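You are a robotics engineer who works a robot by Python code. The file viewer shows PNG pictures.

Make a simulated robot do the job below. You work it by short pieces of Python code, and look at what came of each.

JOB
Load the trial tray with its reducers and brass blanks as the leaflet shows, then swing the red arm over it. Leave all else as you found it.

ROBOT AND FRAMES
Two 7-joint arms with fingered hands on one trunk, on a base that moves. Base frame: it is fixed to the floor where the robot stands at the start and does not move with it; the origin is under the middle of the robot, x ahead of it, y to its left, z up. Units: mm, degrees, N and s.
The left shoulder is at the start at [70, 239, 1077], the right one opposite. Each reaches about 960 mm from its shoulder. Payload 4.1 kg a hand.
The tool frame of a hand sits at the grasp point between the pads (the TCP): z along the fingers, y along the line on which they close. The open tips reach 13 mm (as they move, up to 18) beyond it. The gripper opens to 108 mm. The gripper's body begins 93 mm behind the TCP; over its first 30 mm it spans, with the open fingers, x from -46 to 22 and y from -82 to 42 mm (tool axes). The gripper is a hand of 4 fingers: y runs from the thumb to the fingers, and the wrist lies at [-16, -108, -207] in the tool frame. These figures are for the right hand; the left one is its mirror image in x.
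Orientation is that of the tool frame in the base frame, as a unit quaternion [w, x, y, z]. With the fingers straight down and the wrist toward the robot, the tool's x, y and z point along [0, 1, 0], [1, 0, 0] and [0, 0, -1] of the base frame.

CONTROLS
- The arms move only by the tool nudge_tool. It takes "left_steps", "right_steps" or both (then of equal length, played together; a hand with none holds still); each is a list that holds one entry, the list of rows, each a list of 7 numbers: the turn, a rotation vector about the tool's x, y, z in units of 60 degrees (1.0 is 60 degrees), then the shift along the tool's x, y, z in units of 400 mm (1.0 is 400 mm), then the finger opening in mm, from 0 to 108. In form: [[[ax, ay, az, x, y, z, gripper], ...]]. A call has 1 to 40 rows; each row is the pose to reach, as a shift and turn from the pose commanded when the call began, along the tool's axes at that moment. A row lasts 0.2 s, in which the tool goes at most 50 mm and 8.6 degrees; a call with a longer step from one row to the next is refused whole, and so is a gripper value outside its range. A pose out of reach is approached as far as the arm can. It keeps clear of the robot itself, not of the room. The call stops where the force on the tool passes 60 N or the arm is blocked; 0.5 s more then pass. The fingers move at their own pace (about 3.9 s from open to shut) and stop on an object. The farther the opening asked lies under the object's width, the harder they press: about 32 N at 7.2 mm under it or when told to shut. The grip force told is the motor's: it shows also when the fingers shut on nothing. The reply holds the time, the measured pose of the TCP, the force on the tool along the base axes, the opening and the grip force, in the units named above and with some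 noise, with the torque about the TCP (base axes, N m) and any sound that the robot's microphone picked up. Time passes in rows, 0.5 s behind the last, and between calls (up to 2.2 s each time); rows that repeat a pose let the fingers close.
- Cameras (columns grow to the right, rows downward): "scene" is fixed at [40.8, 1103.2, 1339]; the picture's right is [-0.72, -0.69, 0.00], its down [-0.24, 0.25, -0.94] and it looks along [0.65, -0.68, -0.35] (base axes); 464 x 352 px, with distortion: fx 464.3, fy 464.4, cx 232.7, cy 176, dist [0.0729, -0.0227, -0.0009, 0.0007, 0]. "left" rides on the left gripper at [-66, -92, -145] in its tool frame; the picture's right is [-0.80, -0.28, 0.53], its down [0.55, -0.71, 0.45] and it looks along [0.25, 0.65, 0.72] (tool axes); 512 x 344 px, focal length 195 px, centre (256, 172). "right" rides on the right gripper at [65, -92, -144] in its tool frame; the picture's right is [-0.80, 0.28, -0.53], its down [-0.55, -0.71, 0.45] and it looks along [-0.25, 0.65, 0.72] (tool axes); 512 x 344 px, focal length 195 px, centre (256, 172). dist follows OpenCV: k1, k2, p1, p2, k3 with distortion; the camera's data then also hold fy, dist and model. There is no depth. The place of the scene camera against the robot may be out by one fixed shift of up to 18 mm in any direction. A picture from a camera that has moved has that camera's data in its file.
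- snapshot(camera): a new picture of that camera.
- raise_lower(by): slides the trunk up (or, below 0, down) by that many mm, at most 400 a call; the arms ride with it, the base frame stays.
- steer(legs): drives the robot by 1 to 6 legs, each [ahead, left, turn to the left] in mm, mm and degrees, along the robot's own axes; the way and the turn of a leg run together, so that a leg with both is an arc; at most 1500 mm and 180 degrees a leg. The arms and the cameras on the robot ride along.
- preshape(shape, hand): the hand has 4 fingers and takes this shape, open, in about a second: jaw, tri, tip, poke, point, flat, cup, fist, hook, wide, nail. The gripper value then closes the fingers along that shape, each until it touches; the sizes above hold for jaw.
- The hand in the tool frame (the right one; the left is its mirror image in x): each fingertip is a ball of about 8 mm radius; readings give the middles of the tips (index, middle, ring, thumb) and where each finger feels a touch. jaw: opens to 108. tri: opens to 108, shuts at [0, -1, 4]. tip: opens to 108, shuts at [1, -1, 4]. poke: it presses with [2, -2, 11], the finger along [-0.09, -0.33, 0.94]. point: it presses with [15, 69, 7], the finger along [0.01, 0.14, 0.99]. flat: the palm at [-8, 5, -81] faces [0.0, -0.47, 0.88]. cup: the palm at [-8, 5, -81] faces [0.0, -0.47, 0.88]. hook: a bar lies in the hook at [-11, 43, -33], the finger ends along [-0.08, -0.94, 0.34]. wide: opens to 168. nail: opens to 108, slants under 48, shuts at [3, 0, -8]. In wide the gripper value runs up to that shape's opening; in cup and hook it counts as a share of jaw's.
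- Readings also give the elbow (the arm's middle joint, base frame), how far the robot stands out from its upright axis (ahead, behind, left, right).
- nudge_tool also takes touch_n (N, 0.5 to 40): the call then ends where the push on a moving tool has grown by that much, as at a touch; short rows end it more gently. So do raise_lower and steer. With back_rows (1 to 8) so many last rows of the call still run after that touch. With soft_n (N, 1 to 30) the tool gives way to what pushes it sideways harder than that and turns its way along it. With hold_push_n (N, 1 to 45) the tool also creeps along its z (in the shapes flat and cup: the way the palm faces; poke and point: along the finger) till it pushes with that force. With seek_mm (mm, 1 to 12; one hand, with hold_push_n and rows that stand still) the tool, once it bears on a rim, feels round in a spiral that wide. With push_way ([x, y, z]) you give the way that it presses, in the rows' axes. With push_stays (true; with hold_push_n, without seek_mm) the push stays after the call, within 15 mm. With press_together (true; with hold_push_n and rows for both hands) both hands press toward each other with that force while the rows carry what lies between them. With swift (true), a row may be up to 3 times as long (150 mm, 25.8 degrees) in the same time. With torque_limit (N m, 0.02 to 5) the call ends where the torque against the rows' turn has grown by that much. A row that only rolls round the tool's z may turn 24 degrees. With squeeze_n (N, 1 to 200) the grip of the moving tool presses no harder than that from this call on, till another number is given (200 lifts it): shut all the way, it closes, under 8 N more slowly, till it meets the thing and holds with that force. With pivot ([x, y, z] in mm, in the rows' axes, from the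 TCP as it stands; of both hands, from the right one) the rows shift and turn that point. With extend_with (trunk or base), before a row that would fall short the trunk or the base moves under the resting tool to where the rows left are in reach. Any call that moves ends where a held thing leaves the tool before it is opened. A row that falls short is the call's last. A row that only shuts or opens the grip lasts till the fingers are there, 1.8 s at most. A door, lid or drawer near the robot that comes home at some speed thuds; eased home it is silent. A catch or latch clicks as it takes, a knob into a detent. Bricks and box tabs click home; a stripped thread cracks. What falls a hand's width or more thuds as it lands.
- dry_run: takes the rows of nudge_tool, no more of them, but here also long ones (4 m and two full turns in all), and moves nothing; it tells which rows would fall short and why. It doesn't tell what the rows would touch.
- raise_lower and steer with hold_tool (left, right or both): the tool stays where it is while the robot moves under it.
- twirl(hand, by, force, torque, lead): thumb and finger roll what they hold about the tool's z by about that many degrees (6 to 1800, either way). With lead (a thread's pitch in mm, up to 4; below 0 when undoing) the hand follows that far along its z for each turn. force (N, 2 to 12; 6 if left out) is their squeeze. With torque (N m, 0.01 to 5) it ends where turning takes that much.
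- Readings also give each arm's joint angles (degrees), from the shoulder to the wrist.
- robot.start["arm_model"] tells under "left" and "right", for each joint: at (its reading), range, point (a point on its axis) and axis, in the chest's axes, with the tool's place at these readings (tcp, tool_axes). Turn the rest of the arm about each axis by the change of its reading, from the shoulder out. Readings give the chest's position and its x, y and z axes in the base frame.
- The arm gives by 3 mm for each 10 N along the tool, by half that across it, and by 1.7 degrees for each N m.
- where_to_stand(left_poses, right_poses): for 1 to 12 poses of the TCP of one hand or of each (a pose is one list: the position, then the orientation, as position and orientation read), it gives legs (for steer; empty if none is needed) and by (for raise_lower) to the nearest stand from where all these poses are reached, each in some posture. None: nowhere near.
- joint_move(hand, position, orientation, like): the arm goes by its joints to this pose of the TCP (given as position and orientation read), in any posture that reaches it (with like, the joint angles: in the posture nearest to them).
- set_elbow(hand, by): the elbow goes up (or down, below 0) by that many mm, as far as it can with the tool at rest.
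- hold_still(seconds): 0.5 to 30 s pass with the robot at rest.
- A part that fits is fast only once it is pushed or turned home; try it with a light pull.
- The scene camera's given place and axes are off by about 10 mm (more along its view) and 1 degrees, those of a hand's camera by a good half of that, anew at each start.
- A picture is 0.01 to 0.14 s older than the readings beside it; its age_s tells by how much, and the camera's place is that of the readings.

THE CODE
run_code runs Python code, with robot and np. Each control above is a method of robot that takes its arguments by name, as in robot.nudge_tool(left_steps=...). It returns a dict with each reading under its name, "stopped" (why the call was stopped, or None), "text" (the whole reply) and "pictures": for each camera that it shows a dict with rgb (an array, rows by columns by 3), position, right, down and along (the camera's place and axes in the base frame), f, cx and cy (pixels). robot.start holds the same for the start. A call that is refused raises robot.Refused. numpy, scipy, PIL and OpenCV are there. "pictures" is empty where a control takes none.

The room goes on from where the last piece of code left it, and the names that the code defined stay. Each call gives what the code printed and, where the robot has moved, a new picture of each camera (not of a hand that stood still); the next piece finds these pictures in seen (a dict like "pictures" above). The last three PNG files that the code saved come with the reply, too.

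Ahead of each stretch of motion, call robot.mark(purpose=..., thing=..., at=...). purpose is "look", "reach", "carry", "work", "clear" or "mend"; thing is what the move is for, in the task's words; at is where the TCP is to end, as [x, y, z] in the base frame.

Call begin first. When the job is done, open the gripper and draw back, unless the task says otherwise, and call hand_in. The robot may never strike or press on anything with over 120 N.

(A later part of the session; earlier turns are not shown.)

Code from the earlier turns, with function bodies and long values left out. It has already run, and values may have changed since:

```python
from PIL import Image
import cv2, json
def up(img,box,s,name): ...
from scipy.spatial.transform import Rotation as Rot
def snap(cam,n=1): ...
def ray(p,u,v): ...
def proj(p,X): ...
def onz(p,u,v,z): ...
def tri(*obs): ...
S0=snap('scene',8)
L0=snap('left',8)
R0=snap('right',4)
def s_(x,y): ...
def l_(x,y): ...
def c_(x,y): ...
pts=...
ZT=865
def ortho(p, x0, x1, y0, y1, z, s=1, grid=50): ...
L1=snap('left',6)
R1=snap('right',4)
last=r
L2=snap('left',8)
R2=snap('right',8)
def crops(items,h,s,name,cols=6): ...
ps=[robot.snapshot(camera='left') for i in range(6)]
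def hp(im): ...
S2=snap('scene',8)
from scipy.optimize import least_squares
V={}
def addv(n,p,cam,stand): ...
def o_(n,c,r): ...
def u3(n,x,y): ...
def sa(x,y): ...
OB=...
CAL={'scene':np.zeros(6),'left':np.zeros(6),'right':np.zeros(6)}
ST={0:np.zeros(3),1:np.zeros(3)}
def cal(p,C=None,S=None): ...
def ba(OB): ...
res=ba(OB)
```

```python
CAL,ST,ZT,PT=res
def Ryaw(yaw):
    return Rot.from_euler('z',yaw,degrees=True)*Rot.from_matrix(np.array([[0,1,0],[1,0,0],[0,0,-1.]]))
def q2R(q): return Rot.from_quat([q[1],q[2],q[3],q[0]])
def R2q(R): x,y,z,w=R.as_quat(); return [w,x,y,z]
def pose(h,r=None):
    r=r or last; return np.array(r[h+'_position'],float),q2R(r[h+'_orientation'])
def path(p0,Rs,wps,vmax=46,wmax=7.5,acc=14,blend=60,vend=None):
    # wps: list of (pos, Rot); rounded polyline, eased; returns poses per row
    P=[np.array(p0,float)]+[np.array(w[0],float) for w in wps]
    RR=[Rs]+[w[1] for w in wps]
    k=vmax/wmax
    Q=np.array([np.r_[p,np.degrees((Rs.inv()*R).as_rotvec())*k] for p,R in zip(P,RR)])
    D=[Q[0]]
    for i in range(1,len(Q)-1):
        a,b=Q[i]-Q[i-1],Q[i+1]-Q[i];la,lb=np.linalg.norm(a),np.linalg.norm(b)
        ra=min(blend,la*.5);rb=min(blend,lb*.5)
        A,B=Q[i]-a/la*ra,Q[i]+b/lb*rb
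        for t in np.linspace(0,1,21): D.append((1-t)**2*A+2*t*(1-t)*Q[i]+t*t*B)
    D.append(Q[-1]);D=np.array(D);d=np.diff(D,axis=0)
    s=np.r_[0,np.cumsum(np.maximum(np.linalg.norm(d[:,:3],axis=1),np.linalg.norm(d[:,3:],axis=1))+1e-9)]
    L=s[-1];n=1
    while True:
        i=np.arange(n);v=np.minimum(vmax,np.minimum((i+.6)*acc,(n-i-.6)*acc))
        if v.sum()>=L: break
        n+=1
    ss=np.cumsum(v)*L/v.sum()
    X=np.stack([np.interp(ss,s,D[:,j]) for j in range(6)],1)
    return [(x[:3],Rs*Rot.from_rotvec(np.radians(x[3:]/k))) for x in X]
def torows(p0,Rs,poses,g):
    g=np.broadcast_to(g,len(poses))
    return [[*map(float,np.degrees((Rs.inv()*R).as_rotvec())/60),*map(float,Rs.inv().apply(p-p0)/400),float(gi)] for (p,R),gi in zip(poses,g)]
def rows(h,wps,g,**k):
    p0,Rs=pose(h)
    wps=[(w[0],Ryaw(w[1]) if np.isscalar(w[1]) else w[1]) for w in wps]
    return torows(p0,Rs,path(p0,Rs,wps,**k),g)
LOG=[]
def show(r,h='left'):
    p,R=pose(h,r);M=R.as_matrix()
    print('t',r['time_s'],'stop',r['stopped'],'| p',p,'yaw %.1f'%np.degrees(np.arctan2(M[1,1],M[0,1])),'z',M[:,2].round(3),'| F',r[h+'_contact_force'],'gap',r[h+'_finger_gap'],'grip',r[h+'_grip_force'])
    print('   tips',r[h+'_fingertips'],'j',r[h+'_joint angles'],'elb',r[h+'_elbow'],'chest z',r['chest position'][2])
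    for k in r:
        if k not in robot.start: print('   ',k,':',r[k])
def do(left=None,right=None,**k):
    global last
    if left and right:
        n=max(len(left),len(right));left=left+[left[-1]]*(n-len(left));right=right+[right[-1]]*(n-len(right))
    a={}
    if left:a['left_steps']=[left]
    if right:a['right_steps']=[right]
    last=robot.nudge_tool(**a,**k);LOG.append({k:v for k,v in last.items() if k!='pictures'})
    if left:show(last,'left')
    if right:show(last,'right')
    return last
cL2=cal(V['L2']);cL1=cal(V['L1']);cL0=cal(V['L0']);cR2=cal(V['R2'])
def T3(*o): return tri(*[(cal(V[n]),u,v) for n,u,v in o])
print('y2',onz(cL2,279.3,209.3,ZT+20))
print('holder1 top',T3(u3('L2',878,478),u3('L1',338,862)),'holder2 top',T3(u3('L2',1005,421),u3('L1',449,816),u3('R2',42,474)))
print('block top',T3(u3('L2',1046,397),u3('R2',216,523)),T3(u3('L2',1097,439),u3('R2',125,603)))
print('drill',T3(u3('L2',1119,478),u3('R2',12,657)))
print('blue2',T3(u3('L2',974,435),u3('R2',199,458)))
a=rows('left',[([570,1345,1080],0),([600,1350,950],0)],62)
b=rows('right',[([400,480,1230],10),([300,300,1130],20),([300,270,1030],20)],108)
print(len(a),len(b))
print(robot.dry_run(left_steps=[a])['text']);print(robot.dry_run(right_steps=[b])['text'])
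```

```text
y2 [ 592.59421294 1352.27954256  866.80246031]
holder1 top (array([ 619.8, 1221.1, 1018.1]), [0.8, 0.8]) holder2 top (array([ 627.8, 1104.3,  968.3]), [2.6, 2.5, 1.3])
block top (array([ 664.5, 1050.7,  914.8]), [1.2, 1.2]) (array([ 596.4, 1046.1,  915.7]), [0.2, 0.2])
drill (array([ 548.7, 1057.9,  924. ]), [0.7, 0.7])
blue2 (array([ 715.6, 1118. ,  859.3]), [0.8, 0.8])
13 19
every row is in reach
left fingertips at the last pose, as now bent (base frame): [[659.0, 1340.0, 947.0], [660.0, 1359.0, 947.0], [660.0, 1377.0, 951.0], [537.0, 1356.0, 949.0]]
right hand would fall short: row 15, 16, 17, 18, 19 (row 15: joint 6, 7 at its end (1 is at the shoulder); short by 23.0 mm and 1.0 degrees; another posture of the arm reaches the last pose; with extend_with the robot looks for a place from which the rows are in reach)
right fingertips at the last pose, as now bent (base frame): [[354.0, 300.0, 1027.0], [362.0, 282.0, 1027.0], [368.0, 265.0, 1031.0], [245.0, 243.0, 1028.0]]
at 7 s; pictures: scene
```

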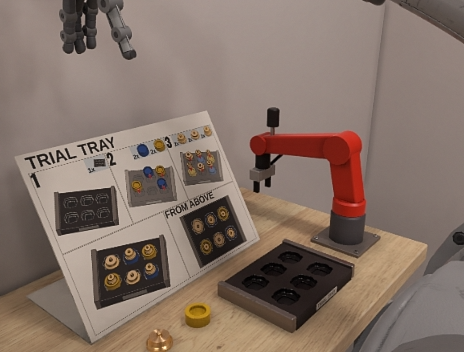

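```python
AM=robot.start['arm_model']
def fk(h,j,r=None):
    r=r or last;m=AM[h];R=np.eye(3);t=np.zeros(3);P=[]
    for i in range(7):
        pt=np.array(m['point'][i]);ax=np.array(m['axis'][i]);ax=ax/np.linalg.norm(ax)
        P.append(R@pt+t)
        Ri=Rot.from_rotvec(ax*np.radians(j[i]-m['at'][i])).as_matrix()
        t=R@(pt-Ri@pt)+t;R=R@Ri
    C=np.array(r['chest axes']).T;c=np.array(r['chest position'])
    return C@(R@np.array(m['tcp'])+t)+c,C@R@np.array(m['tool_axes']).T,np.array(P)@C.T+c
print(fk('left',last['left_joint angles'])[0],last['left_position'])
def ik(h,p,R,j0,ez=None,r=None):
    def f(j):
        a,B,P=fk(h,j,r)
        return np.r_[a-p,np.degrees((Rot.from_matrix(B)*R.inv()).as_rotvec())*5,(j-j0)*.01,0 if ez is None else (P[3,2]-ez)*.1]
    s=least_squares(f,np.array(j0,float));return s.x.round(),fk(h,s.x,r)[2][3].round(),round(float(np.linalg.norm(s.fun[:6])),1)
for y,pp in [(0,[300,270,1030]),(-20,[300,270,1030]),(0,[330,250,1130]),(0,[330,200,1050]),(-10,[330,250,1050])]:
    b=rows('right',[([400,480,1230],y/2),([pp[0],pp[1]+30,1150],y),(pp,y)],108)
    print(y,pp,robot.dry_run(right_steps=[b])['text'].split('\n')[0])
jl=np.array(last['left_joint angles'])
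for pp,y in [([595,1352,865],0),([715,1118,865],30),([502,470,885],-30),([502,470,885],0),([430,578,885],-30),([430,578,885],0),([360,1235,865],0)]:
    print(pp,y,[ik('left',np.array(pp),Ryaw(y),jl,ez) for ez in (1200,1050)])
for y in (0,-20,-40):
    p0,Rs=pose('left')
    a=torows(p0,Rs,[(np.array(p),Ryaw(w)) for p,w in [([595,1352,865],0),([560,1340,980],0),([460,1100,1000],y/2),([430,578,960],y),([430,578,885],y),([502,470,885],y),([438,465,885],y),([715,1118,1050],30),([715,1118,862],30)]],60)
    print(y,robot.dry_run(left_steps=[a])['text'].split('\n')[0])
```

```text
[ 396.84375406 1255.88145828 1279.027911  ] [399.9, 1257.4, 1275.6]
0 [300, 270, 1030] every row is in reach
-20 [300, 270, 1030] every row is in reach
0 [330, 250, 1130] every row is in reach
0 [330, 200, 1050] right hand would fall short: row 16, 17, 18, 19, 20 (row 16: joint 7 at its end (1 is at the shoulder); short by 5.0 mm and 0.0 degrees; another posture of the arm reaches the last pose; with extend_with the robot looks for a place from which the rows are in reach)
-10 [330, 250, 1050] every row is in reach
[595, 1352, 865] 0 [(array([-137.,  135.,  114.,   79.,   79.,  -29.,   18.]), array([ 171., 1323., 1201.]), 0.0), (array([ 17.,  64., -11.,  87.,  60., -58.,   9.]), array([ 148., 1318., 1050.]), 0.0)]
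[715, 1118, 865] 30 [(array([ 72.,  61., -95.,  90.,  45., -57.,  98.]), array([ 338., 1238., 1199.]), 0.0), (array([ 45.,  49., -47.,  87.,  30., -77.,  73.]), array([ 304., 1220., 1050.]), 0.0)]
[502, 470, 885] -30 [(array([ 92.,   4., -99.,  91.,  45., -61.,  95.]), array([ 422.,  863., 1199.]), 0.0), (array([ 67.,  -1., -75.,  88.,  29., -80.,  70.]), array([ 383.,  875., 1050.]), 0.0)]
[502, 470, 885] 0 [(array([ 94.,  -3., -98.,  85.,  54., -79., 118.]), array([ 402.,  812., 1200.]), 0.0), (array([ 68.,  -9., -74.,  79.,  25., -97.,  95.]), array([ 362.,  823., 1050.]), 0.0)]
[430, 578, 885] -30 [(array([  88.,   18., -102.,  118.,   34.,  -71.,  106.]), array([ 439.,  956., 1200.]), 0.0), (array([ 66.,   4.,  98., 264., 207., -79.,  78.]), array([ 400.,  974., 1050.]), 0.0)]
[430, 578, 885] 0 [(array([  90.,   10., -100.,  115.,   47.,  -90.,  131.]), array([ 431.,  900., 1200.]), 0.0), (array([  66.,    7.,  -83.,  112.,   29., -108.,  110.]), array([ 395.,  924., 1050.]), 0.0)]
[360, 1235, 865] 0 [(array([-41.,  86.,   3., 133.,  29., -37.,  59.]), array([ -45., 1361., 1200.]), 0.0), (array([-30.,  61.,  11., 136.,  42., -60.,  31.]), array([ -83., 1317., 1050.]), 0.0)]
0 left hand would fall short: row 4, 5, 6 (row 4: joint 4, 6 at its end (1 is at the shoulder); short by 502.0 mm and 0.0 degrees; another posture of the arm reaches the last pose; with extend_with the robot looks for a place from which the rows are in reach)
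-20 left hand would fall short: row 4, 5 (row 4: joint 4 at its end (1 is at the shoulder); short by 498.0 mm and 9.0 degrees; another posture of the arm reaches the last pose; with extend_with the robot looks for a place from which the rows are in reach)
-40 left hand would fall short: row 4 (row 4: joint 4, 6 at its end (1 is at the shoulder); short by 451.0 mm and 17.0 degrees; another posture of the arm reaches the last pose; with extend_with the robot looks for a place from which the rows are in reach)
at 7 s; pictures: scene
```

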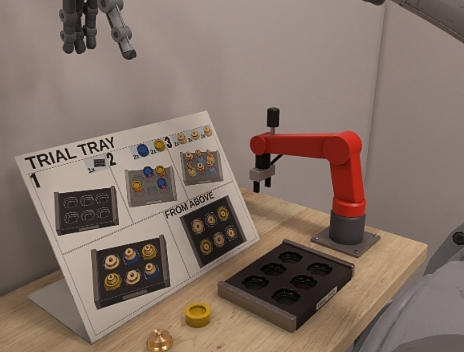

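```python
robot.mark(purpose="reach",thing="yellow reducer",at=[593,1352,865])
last=robot.preshape(shape='tri',hand='left');show(last)
a=rows('left',[([560,1345,1080],0),([590,1350,935],0)],66,vmax=30)
b=rows('right',[([400,480,1230],0),([300,300,1150],0),([300,270,1030],0)],108)
print(len(a),len(b))
r=do(a,b)
addv('L3',snap('left',8),'left',1);addv('R3',snap('right',8),'right',1)
up(V['L3']['rgb'],(0,0,512,344),3,'a.png');up(V['R3']['rgb'],(0,0,512,344),3,'b.png')
```

```text
t 7.7 stop None | p [ 398.7 1258.9 1276.7] yaw -0.2 z [ 0.  0. -1.] | F [0.0, 0.1, -0.6] gap 105.4 grip 0.0
   tips [[-10.0, 60.7, 4.3], [9.7, 61.8, 4.6], [27.4, -6.5, -53.8], [6.8, -61.1, 1.9]] j [-0.3, 93.0, 47.8, 119.5, 97.3, -97.8, 32.0] elb [57.4, 1366.2, 1248.7] chest z 1204.9
16 19
t 12.7 stop None | p [ 587.9 1347.7  933.9] yaw -0.3 z [-0.001  0.001 -1.   ] | F [-0.6, -0.7, 0.3] gap 66.4 grip 0.0
   tips [[-9.0, 40.8, 3.5], [9.5, 41.2, 4.6], [27.0, -6.1, -59.7], [3.3, -40.9, 3.7]] j [19.0, 76.5, -17.3, 93.4, 68.8, -56.0, 15.6] elb [135.2, 1348.3, 1126.2] chest z 1205.1
    left joints allow a turn about the tool's z of : [80.0, -170.0]
    right joints allow a turn about the tool's z of : [0.0, 0.0]
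t 12.7 stop None | p [ 299.4  268.2 1029.9] yaw -0.1 z [-0.    -0.003 -1.   ] | F [0.4, 0.6, -0.5] gap 107.9 grip 0.0
   tips [[8.7, 61.0, 3.3], [-9.7, 62.3, 4.1], [-28.3, 62.0, -0.7], [-6.8, -60.8, 2.0]] j [75.4, 137.9, -96.4, 131.4, -85.1, 31.4, -170.9] elb [-113.1, 190.4, 1360.6] chest z 1205.1
    left joints allow a turn about the tool's z of : [80.0, -170.0]
    right joints allow a turn about the tool's z of : [0.0, 0.0]
at 13 s; pictures: scene, right, left, a.png, b.png
```

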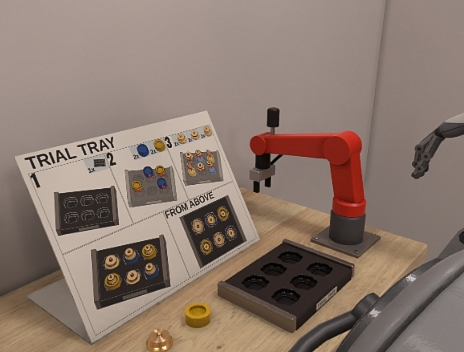

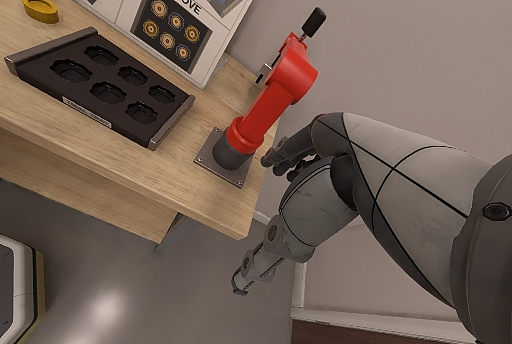

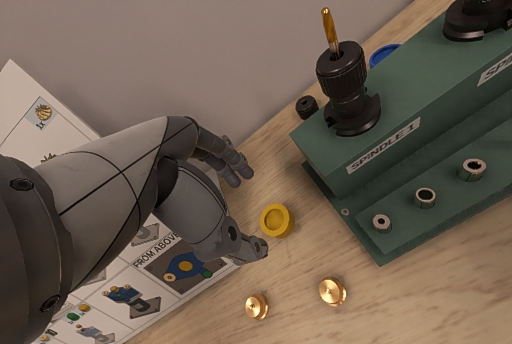

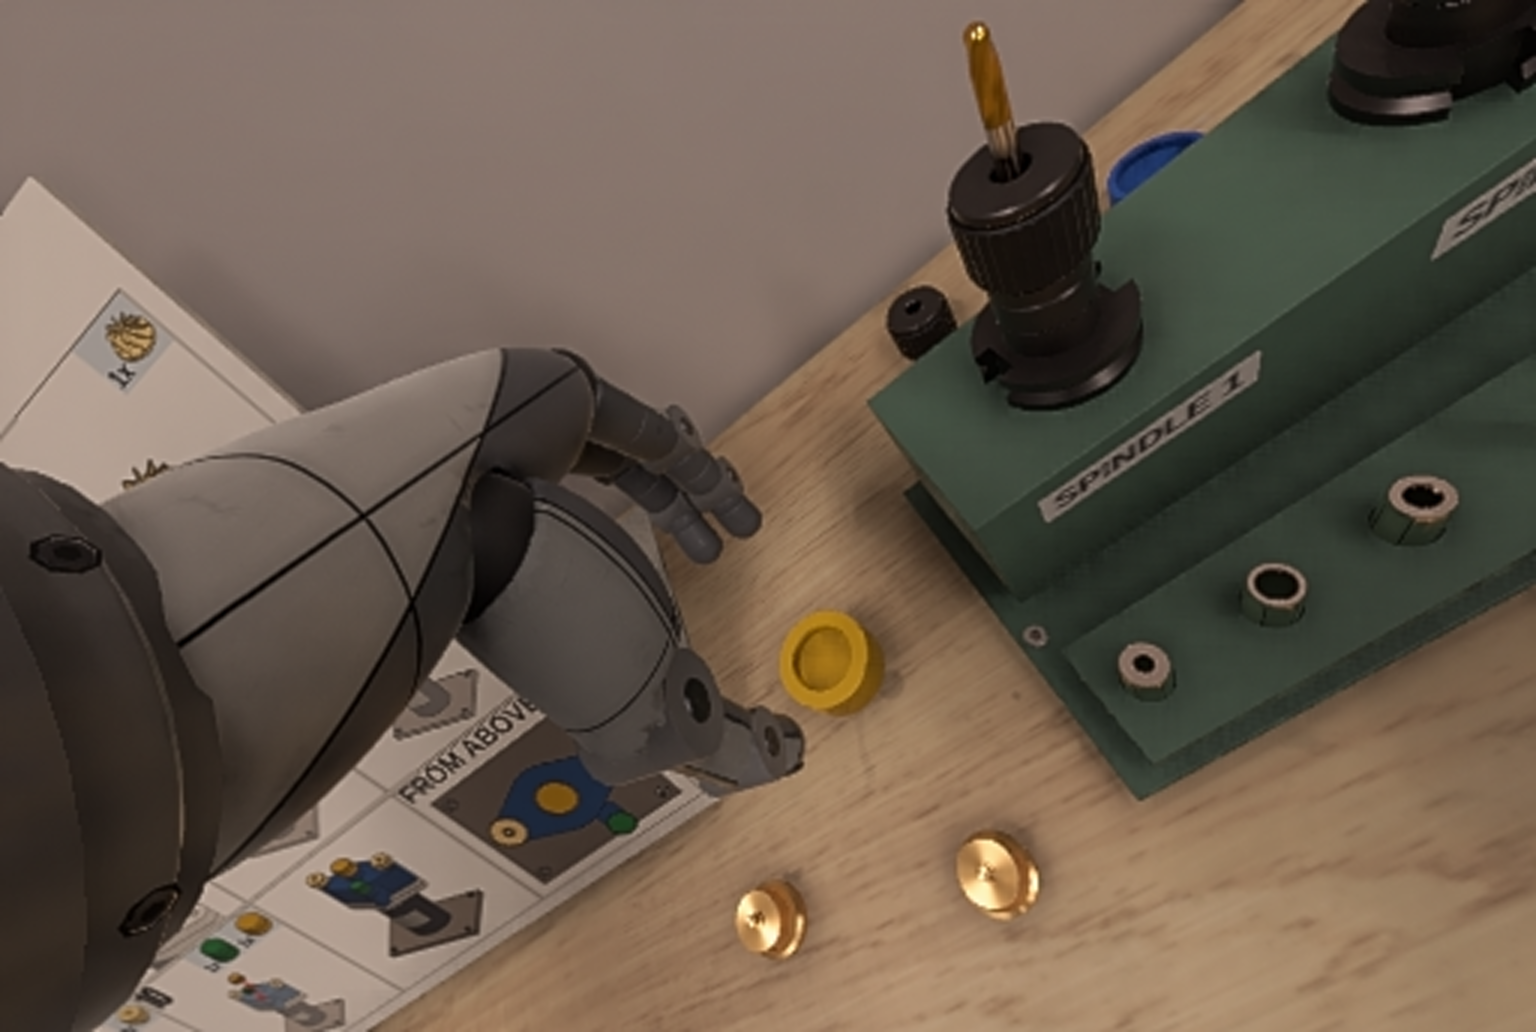

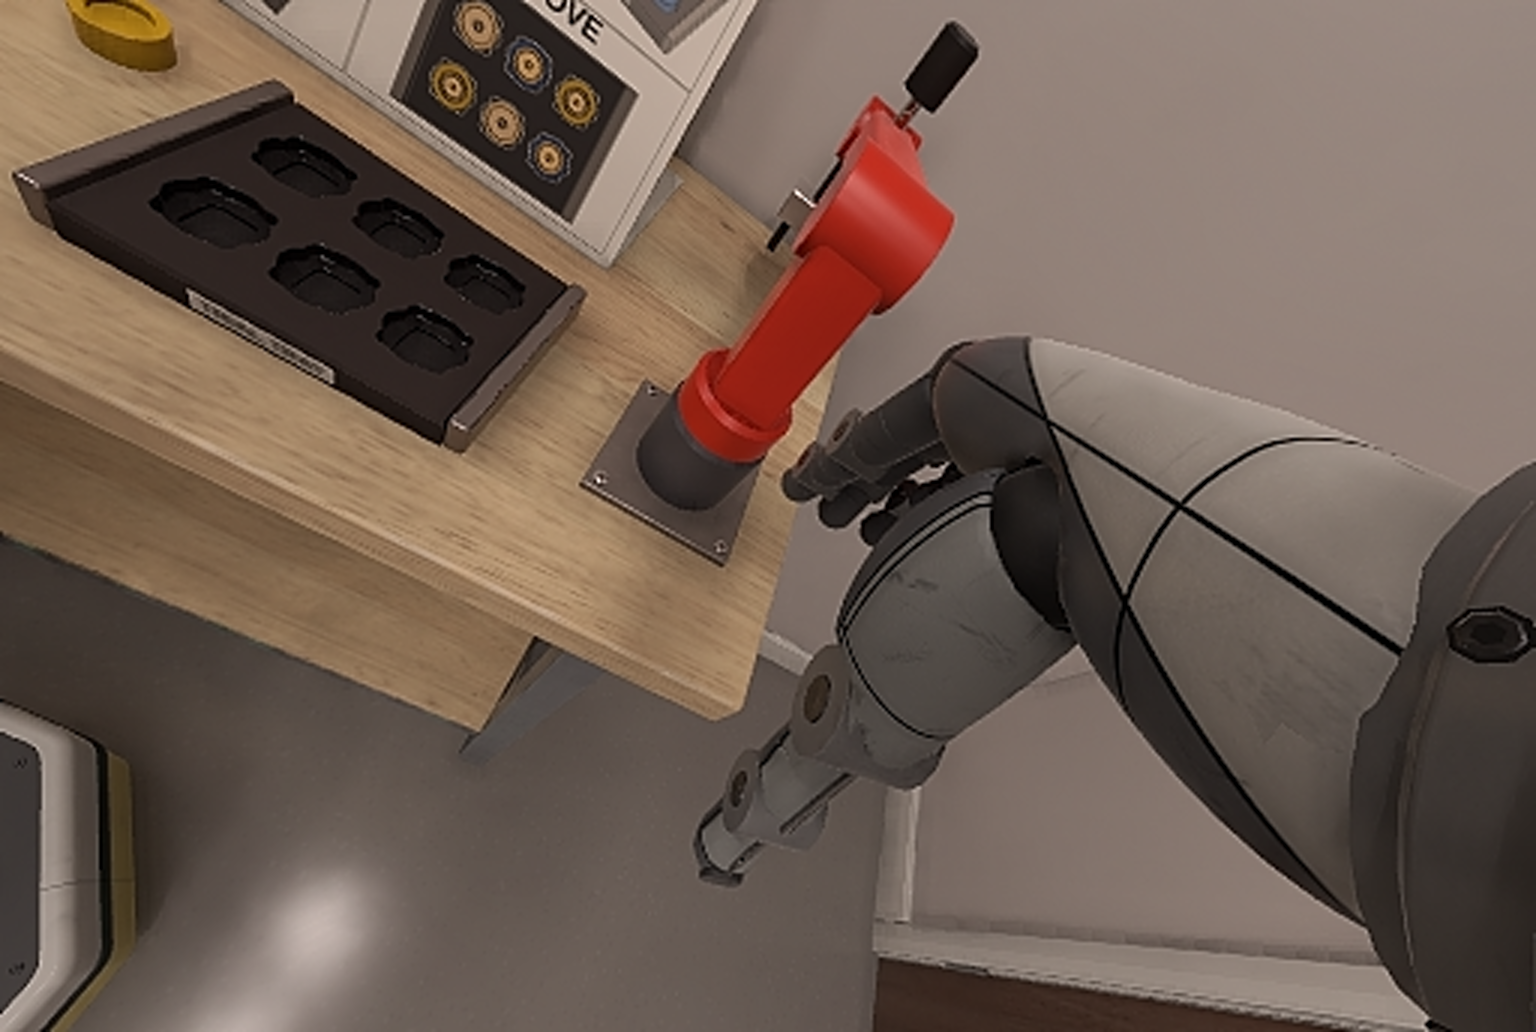

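```python
V['L3']['r']={k:v for k,v in last.items() if k!='pictures'};V['R3']['r']=V['L3']['r']
def zoom(p,box,s,marks=(),circles=(),lines=(),gamma=1):
    x0,y0,x1,y1=box
    im=(255*(p['rgb'][y0:y1,x0:x1]/255.)**gamma).astype(np.uint8)
    t=cv2.resize(im,None,fx=s,fy=s,interpolation=cv2.INTER_CUBIC)
    def T(uv): return np.round(((np.array(uv)-[x0,y0]+.5)*s-.5)*16).astype(np.int32)
    for uv in marks: cv2.circle(t,tuple(map(int,T(uv))),32,(0,255,0),-1,cv2.LINE_AA,4)
    for l in lines: cv2.polylines(t,[T(l)],False,(0,255,255),1,cv2.LINE_AA,4)
    return t
def ring(c,r,n=48,R=None,a0=0):
    t=np.linspace(0,2*np.pi,n+1)+np.radians(a0);P=np.stack([r*np.cos(t),r*np.sin(t),0*t],1)
    if R is not None:P=R.apply(P)
    return P+np.array(c,float)
def ball(p,c,r):
    d=c-p['position'];d/=np.linalg.norm(d);R=Rot.align_vectors([d],[[0,0,1]])[0];return proj(p,ring(c,r,R=R))
c=cal(V['L3']);p,R=pose('left');tp=R.apply(last['left_fingertips'])+p
A=zoom(c,(205,135,305,275),8,lines=[ball(c,t,8) for t in tp],gamma=.7)
c=V['L3'];B=zoom(c,(205,135,305,275),8,lines=[ball(c,t,8) for t in tp],gamma=.7)
Image.fromarray(np.hstack([A,B])).save('a.png')
c=cal(V['R3']);p,R=pose('right');tp=R.apply(last['right_fingertips'])+p
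Image.fromarray(zoom(c,(0,15,210,160),7,marks=proj(c,[PT[k] for k in PT if k[0]=='p']),gamma=.55)).save('b.png')
Image.fromarray(zoom(S2,(210,230,360,340),9,gamma=.55)).save('c.png')
```

```text
at 13 s; pictures: a.png, b.png, c.png
```

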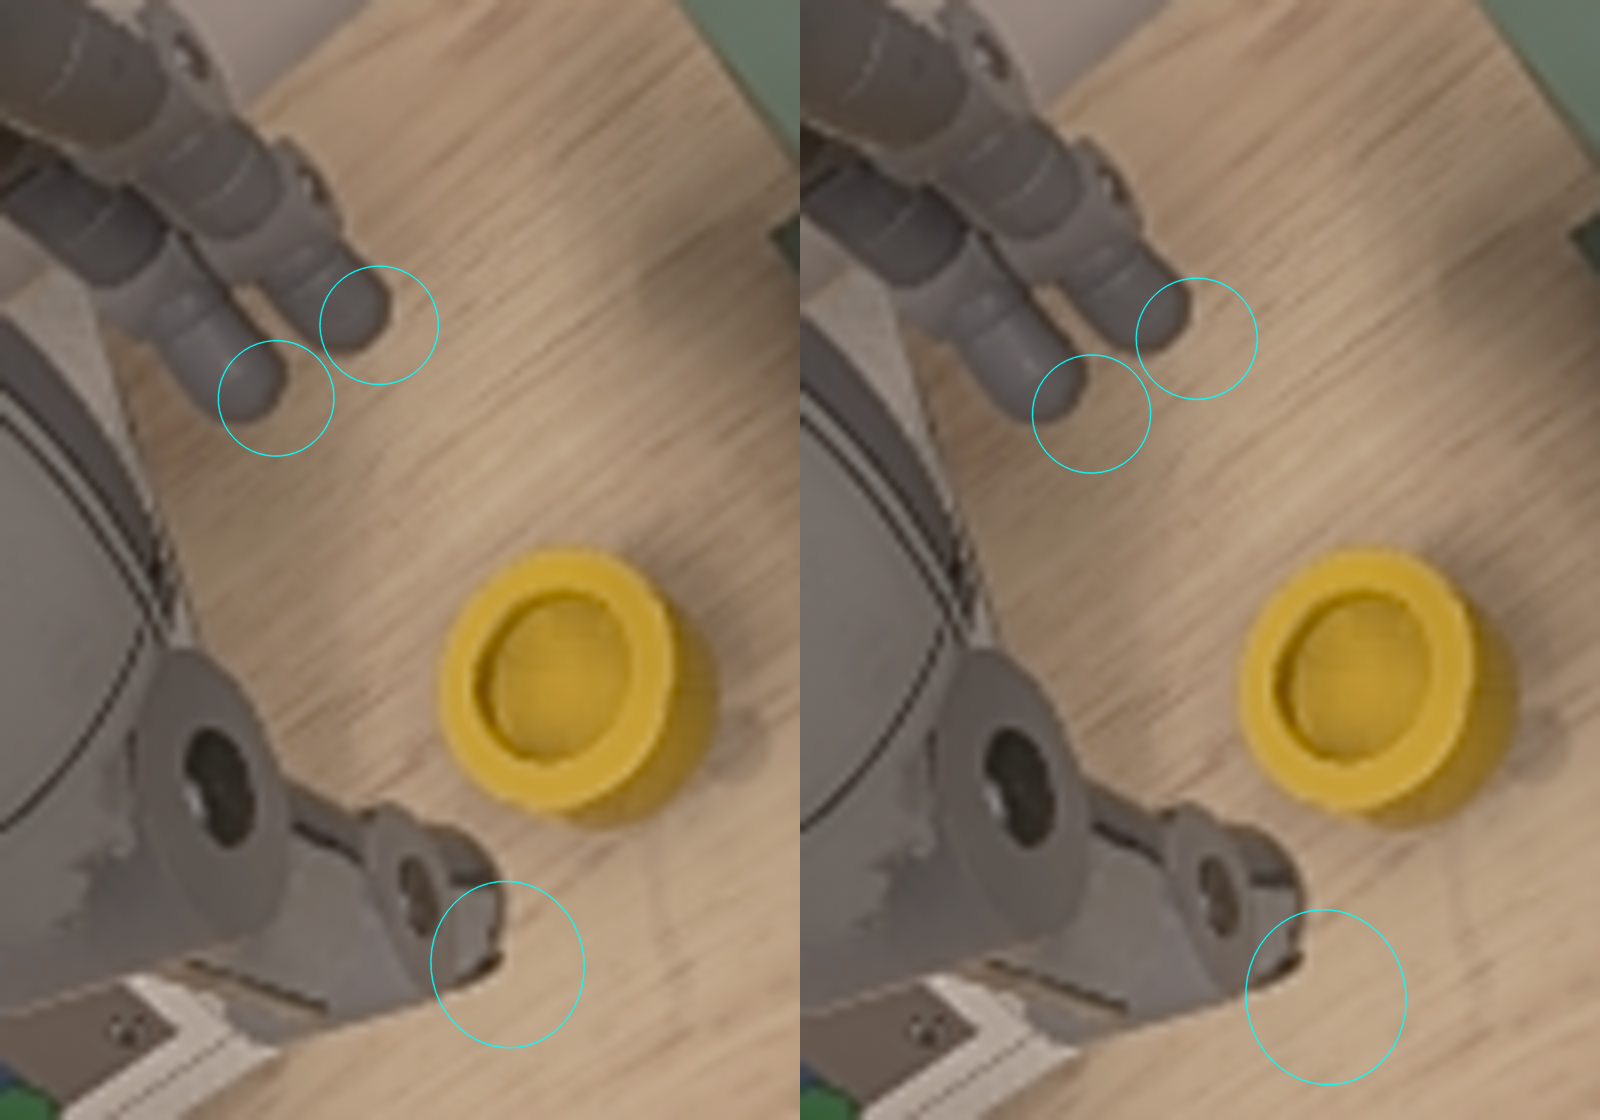

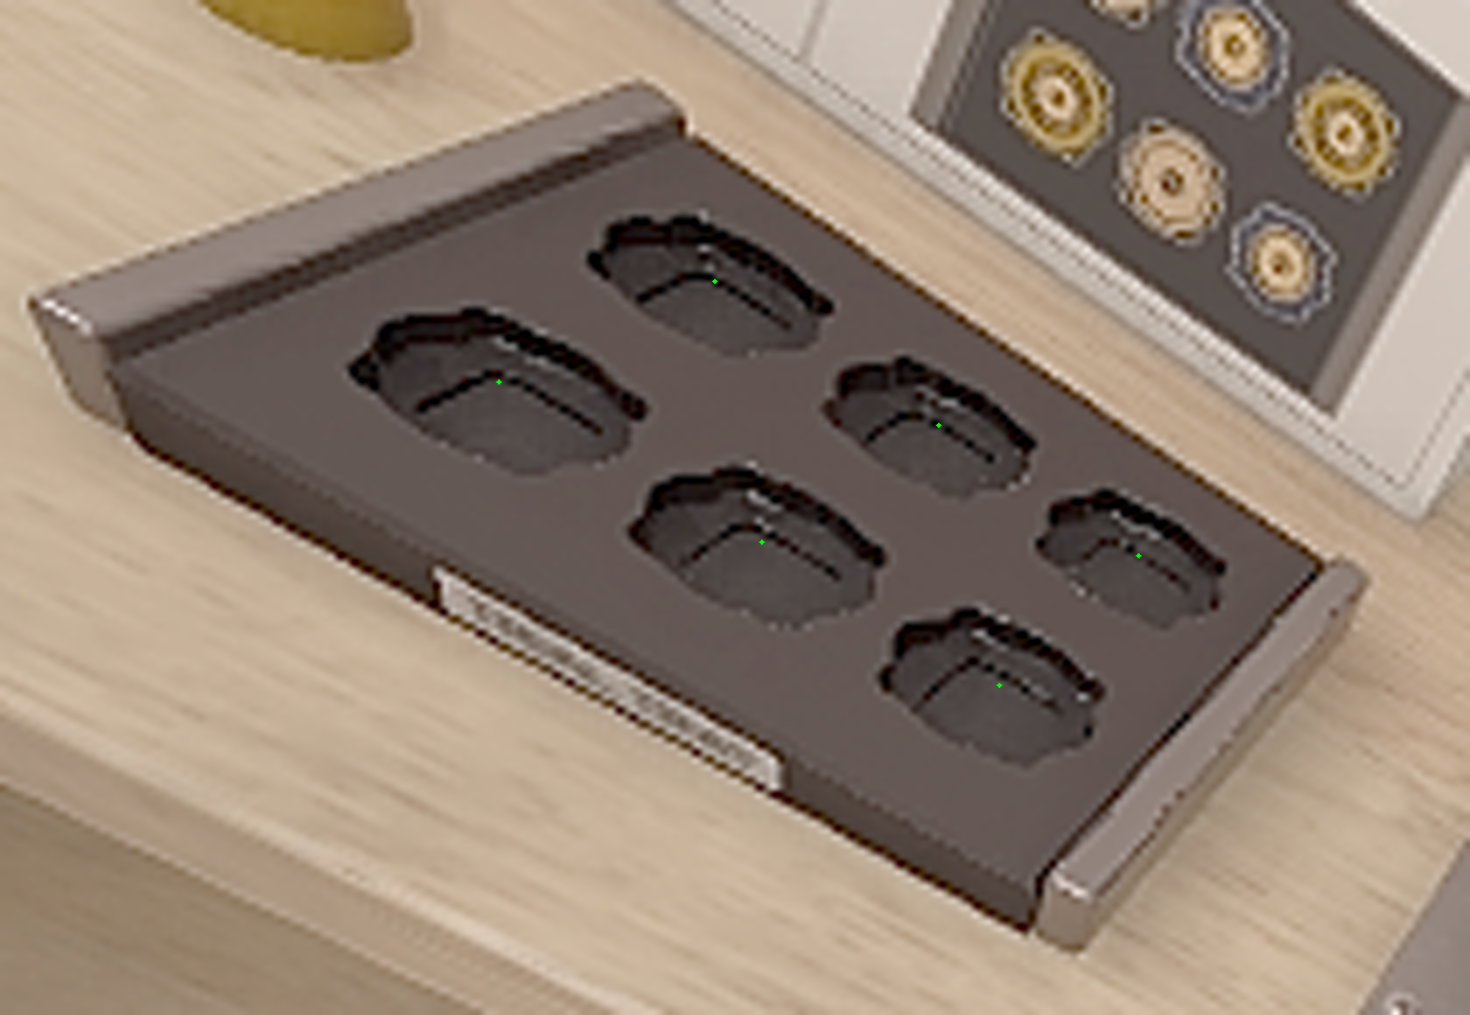

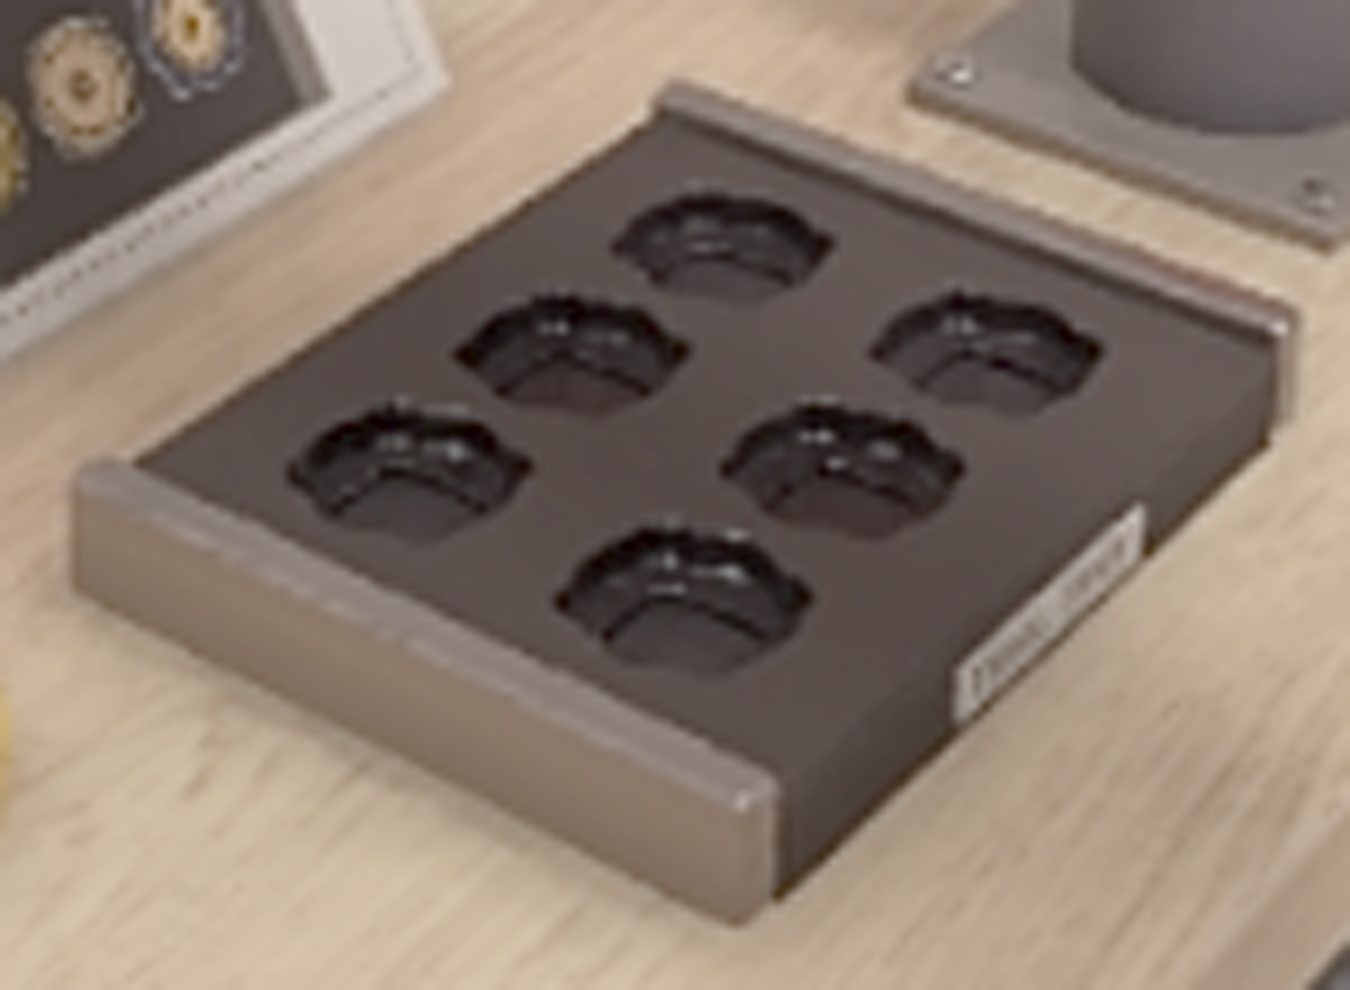

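```python
def rb(x,y): return ('R3',(x+.5)/7-.5,15+(y+.5)/7-.5)
for k,a in {'p far left':(709,283),'p far mid':(930,426),'p far right':(1131,557),'p near left':(498,389),'p near mid':(758,544),'p near right':(992,685)}.items(): OB[k].append(rb(*a))
for k,a in {'screw far-left':(652,391),'screw near-left':(600,479),'screw near-right':(720,547),'leaflet br':(609,265)}.items(): OB[k].append(u3('R3',*a))
OB['knotrack2'].append(u3('L3',1141,800))
OB['y2']=[('L2',279.3,209.3),('L3',205+557.5/8-.5,135+679.5/8-.5)]
OB['col1']=[u3('L2',936,626),u3('L3',1143,664)]
OB['col2']=[u3('L2',971,603),u3('L3',1277,584)]
OB['col3']=[u3('L2',1008,579),u3('L3',1423,499)]
OB['h1']=[u3('L2',878,478),u3('L1',338,862),u3('L3',976,30)]
OB['blk']=[u3('L2',855,540),u3('L3',869,404)]
TIP=[('left',[-9.0,40.8,3.5],205+343.5/8-.5,135+305.5/8-.5),('left',[9.5,41.2,4.6],205+239.5/8-.5,135+377.5/8-.5),
('left',[-9.8,61,4.3],)+u3('L2',729,483)[1:],('left',[9.7,61.8,4.6],)+u3('L2',694,508)[1:],
('right',[8.7,61,3.3],)+u3('R3',798,485)[1:],('right',[-9.7,62.3,4.1],)+u3('R3',835,512)[1:]]
def toolcam(h,p,r):
    t,R=pose(h,r);q=dict(p);q['position']=R.inv().apply(p['position']-t)
    for k in('right','down','along'):q[k]=R.inv().apply(p[k])
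    q['stand']=1;return q
TC={h:toolcam(h,V[n],last) for h,n in(('left','L3'),('right','R3'))}
print({k:TC['left'][k] for k in('position','right','down','along')})
def nud(p,d):
    q=dict(p);R=Rot.from_rotvec(np.radians(d[:3])).as_matrix();q['position']=p['position']+d[3:]
    for k in('right','down','along'):q[k]=R@p[k]
    return q
def ba(OB,tipsd=1.0,verbose=True):
    ks=list(OB);X0=np.array([tri(*[(cal(V[n]),u,v) for n,u,v in OB[k]])[0] for k in ks])
    vs=sorted({n for k in ks for n,_,_ in OB[k]});nv=len(vs)
    def un(x): return {'scene':x[:6],'left':x[6:12],'right':x[12:18]},{0:x[18:21],1:np.zeros(3)},x[21],x[22:25],x[25:25+6*nv].reshape(-1,6),x[25+6*nv:].reshape(-1,3)
    idx={n:([i for i,k in enumerate(ks) for m,_,_ in OB[k] if m==n],np.array([[u,v] for k in ks for m,u,v in OB[k] if m==n])) for n in vs}
    def f(x):
        C,S,zt,to,D,X=un(x);r=[]
        for n,d in zip(vs,D): r+=list(((proj(nud(cal(V[n],C,S),d),X[idx[n][0]])-idx[n][1])/.4).ravel())
        for k,Xk in zip(ks,X):
            if k.startswith('knot'): r.append((Xk[2]-zt)/.5)
        for h,t,u,v in TIP: r+=list((proj(cal(TC[h],C,S),t+to*[1 if h=='left' else -1,1,1])[0]-[u,v])/.6)
        r+=list(x[:21]/([.7]*3+[10]*3+([.6]*3+[4]*3)*2+[2,2,.15]))+list(to/tipsd)+list((D/([.08]*3+[.5]*3)).ravel())
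        return np.array(r)
    s=least_squares(f,np.r_[np.zeros(21),850,np.zeros(3+6*nv),X0.ravel()],loss='soft_l1',f_scale=2)
    C,S,zt,to,D,X=un(s.x);sd=np.sqrt(np.diag(np.linalg.inv(s.jac.T@s.jac)))
    if verbose:
        i=0
        for n,d in zip(vs,D):
            m=2*len(idx[n][0]);print(n,d.round(2),'rms',(s.fun[i:i+m].std()*.4).round(2));i+=m
        for k,Xk in zip(ks,X): print(k,Xk.round(1),end='; ')
    print('\ncost',s.cost,{k:v.round(2) for k,v in C.items()},S[0].round(2),zt,'tipoff',to.round(1),sd[:25].round(2));return C,S,zt,dict(zip(ks,X))
res=ba(OB,1.0);res2=ba(OB,10)
```

```text
{'position': array([ -64.30255265,  -89.84324847, -145.76354972]), 'right': array([-0.79916621, -0.2829347 ,  0.53027523]), 'down': array([ 0.54777943, -0.70587832,  0.44907472]), 'along': array([0.24725776, 0.64942617, 0.71912902])}
L0 [-0.05 -0.13 -0.01  0.43 -0.16  0.34] rms 0.28
L1 [-0.    0.14  0.   -0.37  0.11 -0.18] rms 0.23
L2 [ 0.06 -0.01  0.03 -0.02  0.28  0.12] rms 0.25
L3 [ 0.   -0.   -0.02  0.01 -0.22 -0.14] rms 0.08
R2 [-0.01  0.01  0.01 -0.07 -0.09 -0.07] rms 0.18
R3 [ 0.01  0.02 -0.    0.03  0.05 -0.05] rms 0.18
S0 [-0.    0.    0.   -0.01  0.03 -0.02] rms 0.22
screw far-left [527.5 346.2 855.1]; screw near-left [435.8 339.7 855.8]; screw near-right [442.3 248.7 856.5]; p far right [505.  468.  868.6]; p far mid [501.  523.3 868.8]; p far left [497.  579.3 868.3]; p near right [441.  463.1 868.6]; p near mid [436.8 518.8 868.7]; p near left [433.  574.9 868.3]; leaflet br [615.6 430.9 852.4]; leaflet tr [ 765.2  442.1 1111.4]; knot [445.4 720.6 846.4]; leaflet bl [586.4 847.3 849.4]; leaflet tl [ 736.2  858.7 1110.7]; knot2 [ 748.9 1032.9  846.4]; knot3 [ 685.6 1033.8  846.3]; knot4 [ 441.6 1051.6  846. ]; knot5 [798.1 383.4 846.4]; rscrew [ 586.4 1040.8  851.8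]; knotrack [ 530.  1027.4  846.3]; knotrack2 [ 510.6 1278.1  847. ]; y2 [ 590.3 1346.9  879.6]; col1 [ 537.1 1255.8  881.8]; col2 [ 539.4 1215.8  883.5]; col3 [ 542.1 1175.6  881.8]; h1 [ 622.3 1220.3 1017.3]; blk [ 639.7 1278.4  930.5]; 
cost 39.14931201143232 {'scene': array([ 0.03, -0.03, -0.15, -5.49, 11.66, -6.45]), 'left': array([-0.74,  0.44, -0.25,  5.67,  1.28, -7.24]), 'right': array([-0.19, -0.73, -0.47,  1.27,  0.51,  4.17])} [ 0.77 -0.71 -0.07] 846.4074126229258 tipoff [ 0.3  0.2 -0.2] [0.28 0.2  0.19 3.15 4.61 2.36 0.14 0.11 0.11 0.96 1.05 2.56 0.17 0.21 0.11 1.31 1.21 2.67 1.4  1.44 0.1  2.32 0.8  0.97 0.97]
L0 [-0.06 -0.13 -0.01  0.43 -0.16  0.34] rms 0.28
L1 [-0.    0.14  0.   -0.37  0.1  -0.16] rms 0.23
L2 [ 0.06 -0.    0.03 -0.03  0.27  0.12] rms 0.25
L3 [ 0.   -0.   -0.02  0.02 -0.24 -0.15] rms 0.08
R2 [-0.    0.    0.01 -0.06 -0.06 -0.05] rms 0.18
R3 [ 0.01  0.02 -0.    0.03  0.07 -0.07] rms 0.19
S0 [-0.    0.    0.   -0.    0.03 -0.02] rms 0.22
screw far-left [529.2 346.1 856.4]; screw near-left [437.4 339.6 857.2]; screw near-right [444.  248.6 857.8]; p far right [506.7 468.  870. ]; p far mid [502.7 523.3 870.2]; p far left [498.6 579.3 869.7]; p near right [442.7 463.  869.9]; p near mid [438.4 518.8 870. ]; p near left [434.7 574.9 869.7]; leaflet br [617.4 430.8 853.8]; leaflet tr [ 766.8  442.  1113. ]; knot [447.  720.6 847.8]; leaflet bl [588.1 847.2 850.7]; leaflet tl [ 738.   858.6 1112.1]; knot2 [ 750.7 1033.   847.7]; knot3 [ 687.3 1033.9  847.7]; knot4 [ 443.3 1051.6  847.4]; knot5 [799.9 383.3 847.8]; rscrew [ 588.1 1040.8  853.2]; knotrack [ 531.7 1027.4  847.7]; knotrack2 [ 512.3 1278.2  848.4]; y2 [ 591.7 1346.9  881.6]; col1 [ 538.8 1255.9  883.1]; col2 [ 541.1 1215.8  884.9]; col3 [ 543.8 1175.7  883.3]; h1 [ 624.  1220.4 1018.7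]; blk [ 641.5 1278.5  931.9]; 
cost 38.50608116373911 {'scene': array([ 0.06, -0.03, -0.14, -6.59, 10.39, -5.9 ]), 'left': array([-0.73,  0.44, -0.25,  4.29, -0.45, -7.21]), 'right': array([-0.17, -0.72, -0.46,  2.65, -1.  ,  4.12])} [ 0.74 -0.89 -0.07] 847.7688585133197 tipoff [1.6 4.2 0.7] [0.28 0.2  0.19 3.51 5.02 2.86 0.14 0.11 0.11 1.94 2.39 3.36 0.18 0.21 0.11 2.15 2.44 3.38 1.4  1.49 0.1  3.35 1.8  4.44 4.48]
at 13 s; pictures: none, as the robot has not moved
```

```python
for r in (robot.start,last):
    for h in('left','right'):
        q=toolcam(h,r['pictures'][h],r);print(h,r['pictures'][h]['position'],q['position'].round(2),q['right'].round(4),q['along'].round(4))
print(V['L3']['position'],seen['left']['position'],snap('left')['position'],V['L3']['along'],seen['left']['along'],last['pictures']['left']['along'])
print(V['R3']['position'],seen['right']['position'],snap('right')['position'])
d=robot.dry_run(left_steps=[[[0,0,0,0,0,0,66]]]);print({k:v for k,v in d.items() if k!='pictures'})
p,R=pose('left');print(R.apply(last['left_fingertips'])+p)
```

```text
left [ 343.1  450.2 1290.2] [ -65.1   -92.3  -144.68] [-0.7966 -0.2841  0.5335] [0.2504 0.6482 0.7191]
right [ 557.6  101.9 1289.7] [  64.5   -91.9  -144.66] [-0.7976  0.2824 -0.5331] [-0.249   0.6507  0.7173]
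Traceback (most recent call last):
  File "code15", line 4, in <module>
    q=toolcam(h,r['pictures'][h],r);print(h,r['pictures'][h]['position'],q['position'].round(2),q['right'].round(4),q['along'].round(4))
                ~~~~~~~~~~~~~^^^
KeyError: 'left'
at 13 s; pictures: none, as the robot has not moved
```

```python
print(V['L3']['position'],seen['left']['position'],snap('left')['position'],V['L3']['along'],seen['left']['along'])
print(V['R3']['position'],seen['right']['position'],snap('right')['position'],TC['right']['position'])
d=robot.dry_run(left_steps=[[[0,0,0,0,0,0,66]]]);print({k:v for k,v in d.items() if k!='pictures'})
p,R=pose('left');print(R.apply(last['left_fingertips'])+p)
print(last['text'])
print(L0['position'],L1['position'],L2['position'])
```

```text
[ 497.9 1283.7 1079.7] [ 497.9 1283.7 1079.7] [ 497.9 1283.7 1079.7] [ 0.6498  0.2446 -0.7197] [ 0.6498  0.2446 -0.7197]
[ 208.   333.4 1174.6] [ 208.   333.4 1174.6] [ 208.   333.4 1174.6] [  64.66144249  -91.49177487 -144.88354974]
{'stopped': None, 'text': 'every row is in reach\nleft fingertips at the last pose, as now bent (base frame): [[629.0, 1339.0, 931.0], [630.0, 1358.0, 930.0], [582.0, 1375.0, 995.0], [548.0, 1352.0, 932.0]]', 'every row is in reach': '', 'left fingertips at the last pose, as now bent (base frame)': [[629.0, 1339.0, 931.0], [630.0, 1358.0, 930.0], [582.0, 1375.0, 995.0], [548.0, 1352.0, 932.0]]}
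[[ 628.64344183 1338.47432588  930.32944193]
 [ 629.14656874 1356.97330888  929.25496941]
 [ 582.03708917 1374.64936706  993.64661406]
 [ 547.01415055 1351.23654931  930.26267496]]
time_s: 12.7
left_position: [587.9, 1347.7, 933.9]
left_orientation: [-0.001, 0.709, 0.705, 0.0]
left_contact_force: [-0.6, -0.7, 0.3]
left_moment: [-0.05, 0.01, 0.0]
left_finger_gap: 66.4
left_grip_force: 0.0
left_shape: tri
left_fingertips: [[-9.0, 40.8, 3.5], [9.5, 41.2, 4.6], [27.0, -6.1, -59.7], [3.3, -40.9, 3.7]]
left_joint angles: [19.0, 76.5, -17.3, 93.4, 68.8, -56.0, 15.6]
left_elbow: [135.2, 1348.3, 1126.2]
right_position: [299.4, 268.2, 1029.9]
right_orientation: [0.001, 0.708, 0.707, -0.001]
right_contact_force: [0.4, 0.6, -0.5]
right_moment: [0.01, -0.01, 0.02]
right_finger_gap: 107.9
right_grip_force: 0.0
right_shape: jaw
right_fingertips: [[8.7, 61.0, 3.3], [-9.7, 62.3, 4.1], [-28.3, 62.0, -0.7], [-6.8, -60.8, 2.0]]
right_joint angles: [75.4, 137.9, -96.4, 131.4, -85.1, 31.4, -170.9]
right_elbow: [-113.1, 190.4, 1360.6]
left joints allow a turn about the tool's z of: [80.0, -170.0]
right joints allow a turn about the tool's z of: [0.0, 0.0]
trunk travel left (down, up): [-712.0, 228.0]
robot x, y, heading: [-41.4, 742.7, -0.2]
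stands out: [699.0, 289.0, 672.0, 632.0]
chest position: [-36.5, 744.7, 1205.1]
chest axes: [[1.0, -0.0044, -0.0019], [0.0044, 1.0, -0.0003], [0.0019, 0.0003, 1.0]]
[ 343.1  450.2 1290.2] [ 345.6  451.  1420.3] [ 308.  1192.3 1421.4]
at 13 s; pictures: scene
```

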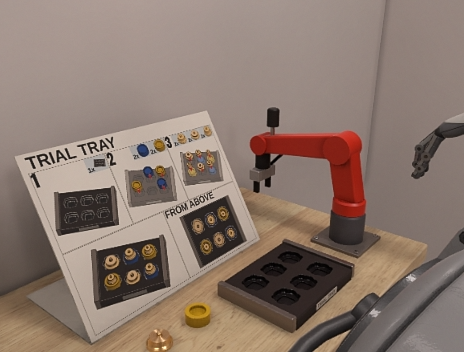

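```python
import time
KEY='%s fingertips at the last pose, as now bent (base frame)'
def cmdpose(h='left',n=14,amp=70,verbose=True):
    rng=np.random.default_rng(1);A=[];B=[]
    tips=np.array(last[h+'_fingertips'])
    for i in range(n):
        s=rng.uniform(-amp,amp,3) if i%2==0 else -s+rng.uniform(-1,1,3)
        d=robot.dry_run(**{h+'_steps':[[[0,0,0,*map(float,s/400),float(np.clip(last[h+'_finger_gap'],0,108))]]]})
        if 'every row' not in d['text']: continue
        A+=list(tips+s);B+=list(d[KEY%h])
    A=np.array(A);B=np.array(B)
    R,_=Rot.align_vectors(B-B.mean(0),A-A.mean(0));t=B.mean(0)-R.apply(A.mean(0))
    M=R.as_matrix()
    if verbose:print('cmd',h,len(A)//4,t.round(2),'yaw %.2f'%np.degrees(np.arctan2(M[1,1],M[0,1])),M[:,2].round(4),'res',(R.apply(A)+t-B).std().round(2))
    return t,R
t0=time.time();cl=cmdpose();print(time.time()-t0)
```

```text
cmd left 14 [ 588.48 1348.68  935.2 ] yaw -0.13 [-0.0019  0.0015 -1.    ] res 0.47
0.6215882301330566
at 13 s; pictures: scene
```

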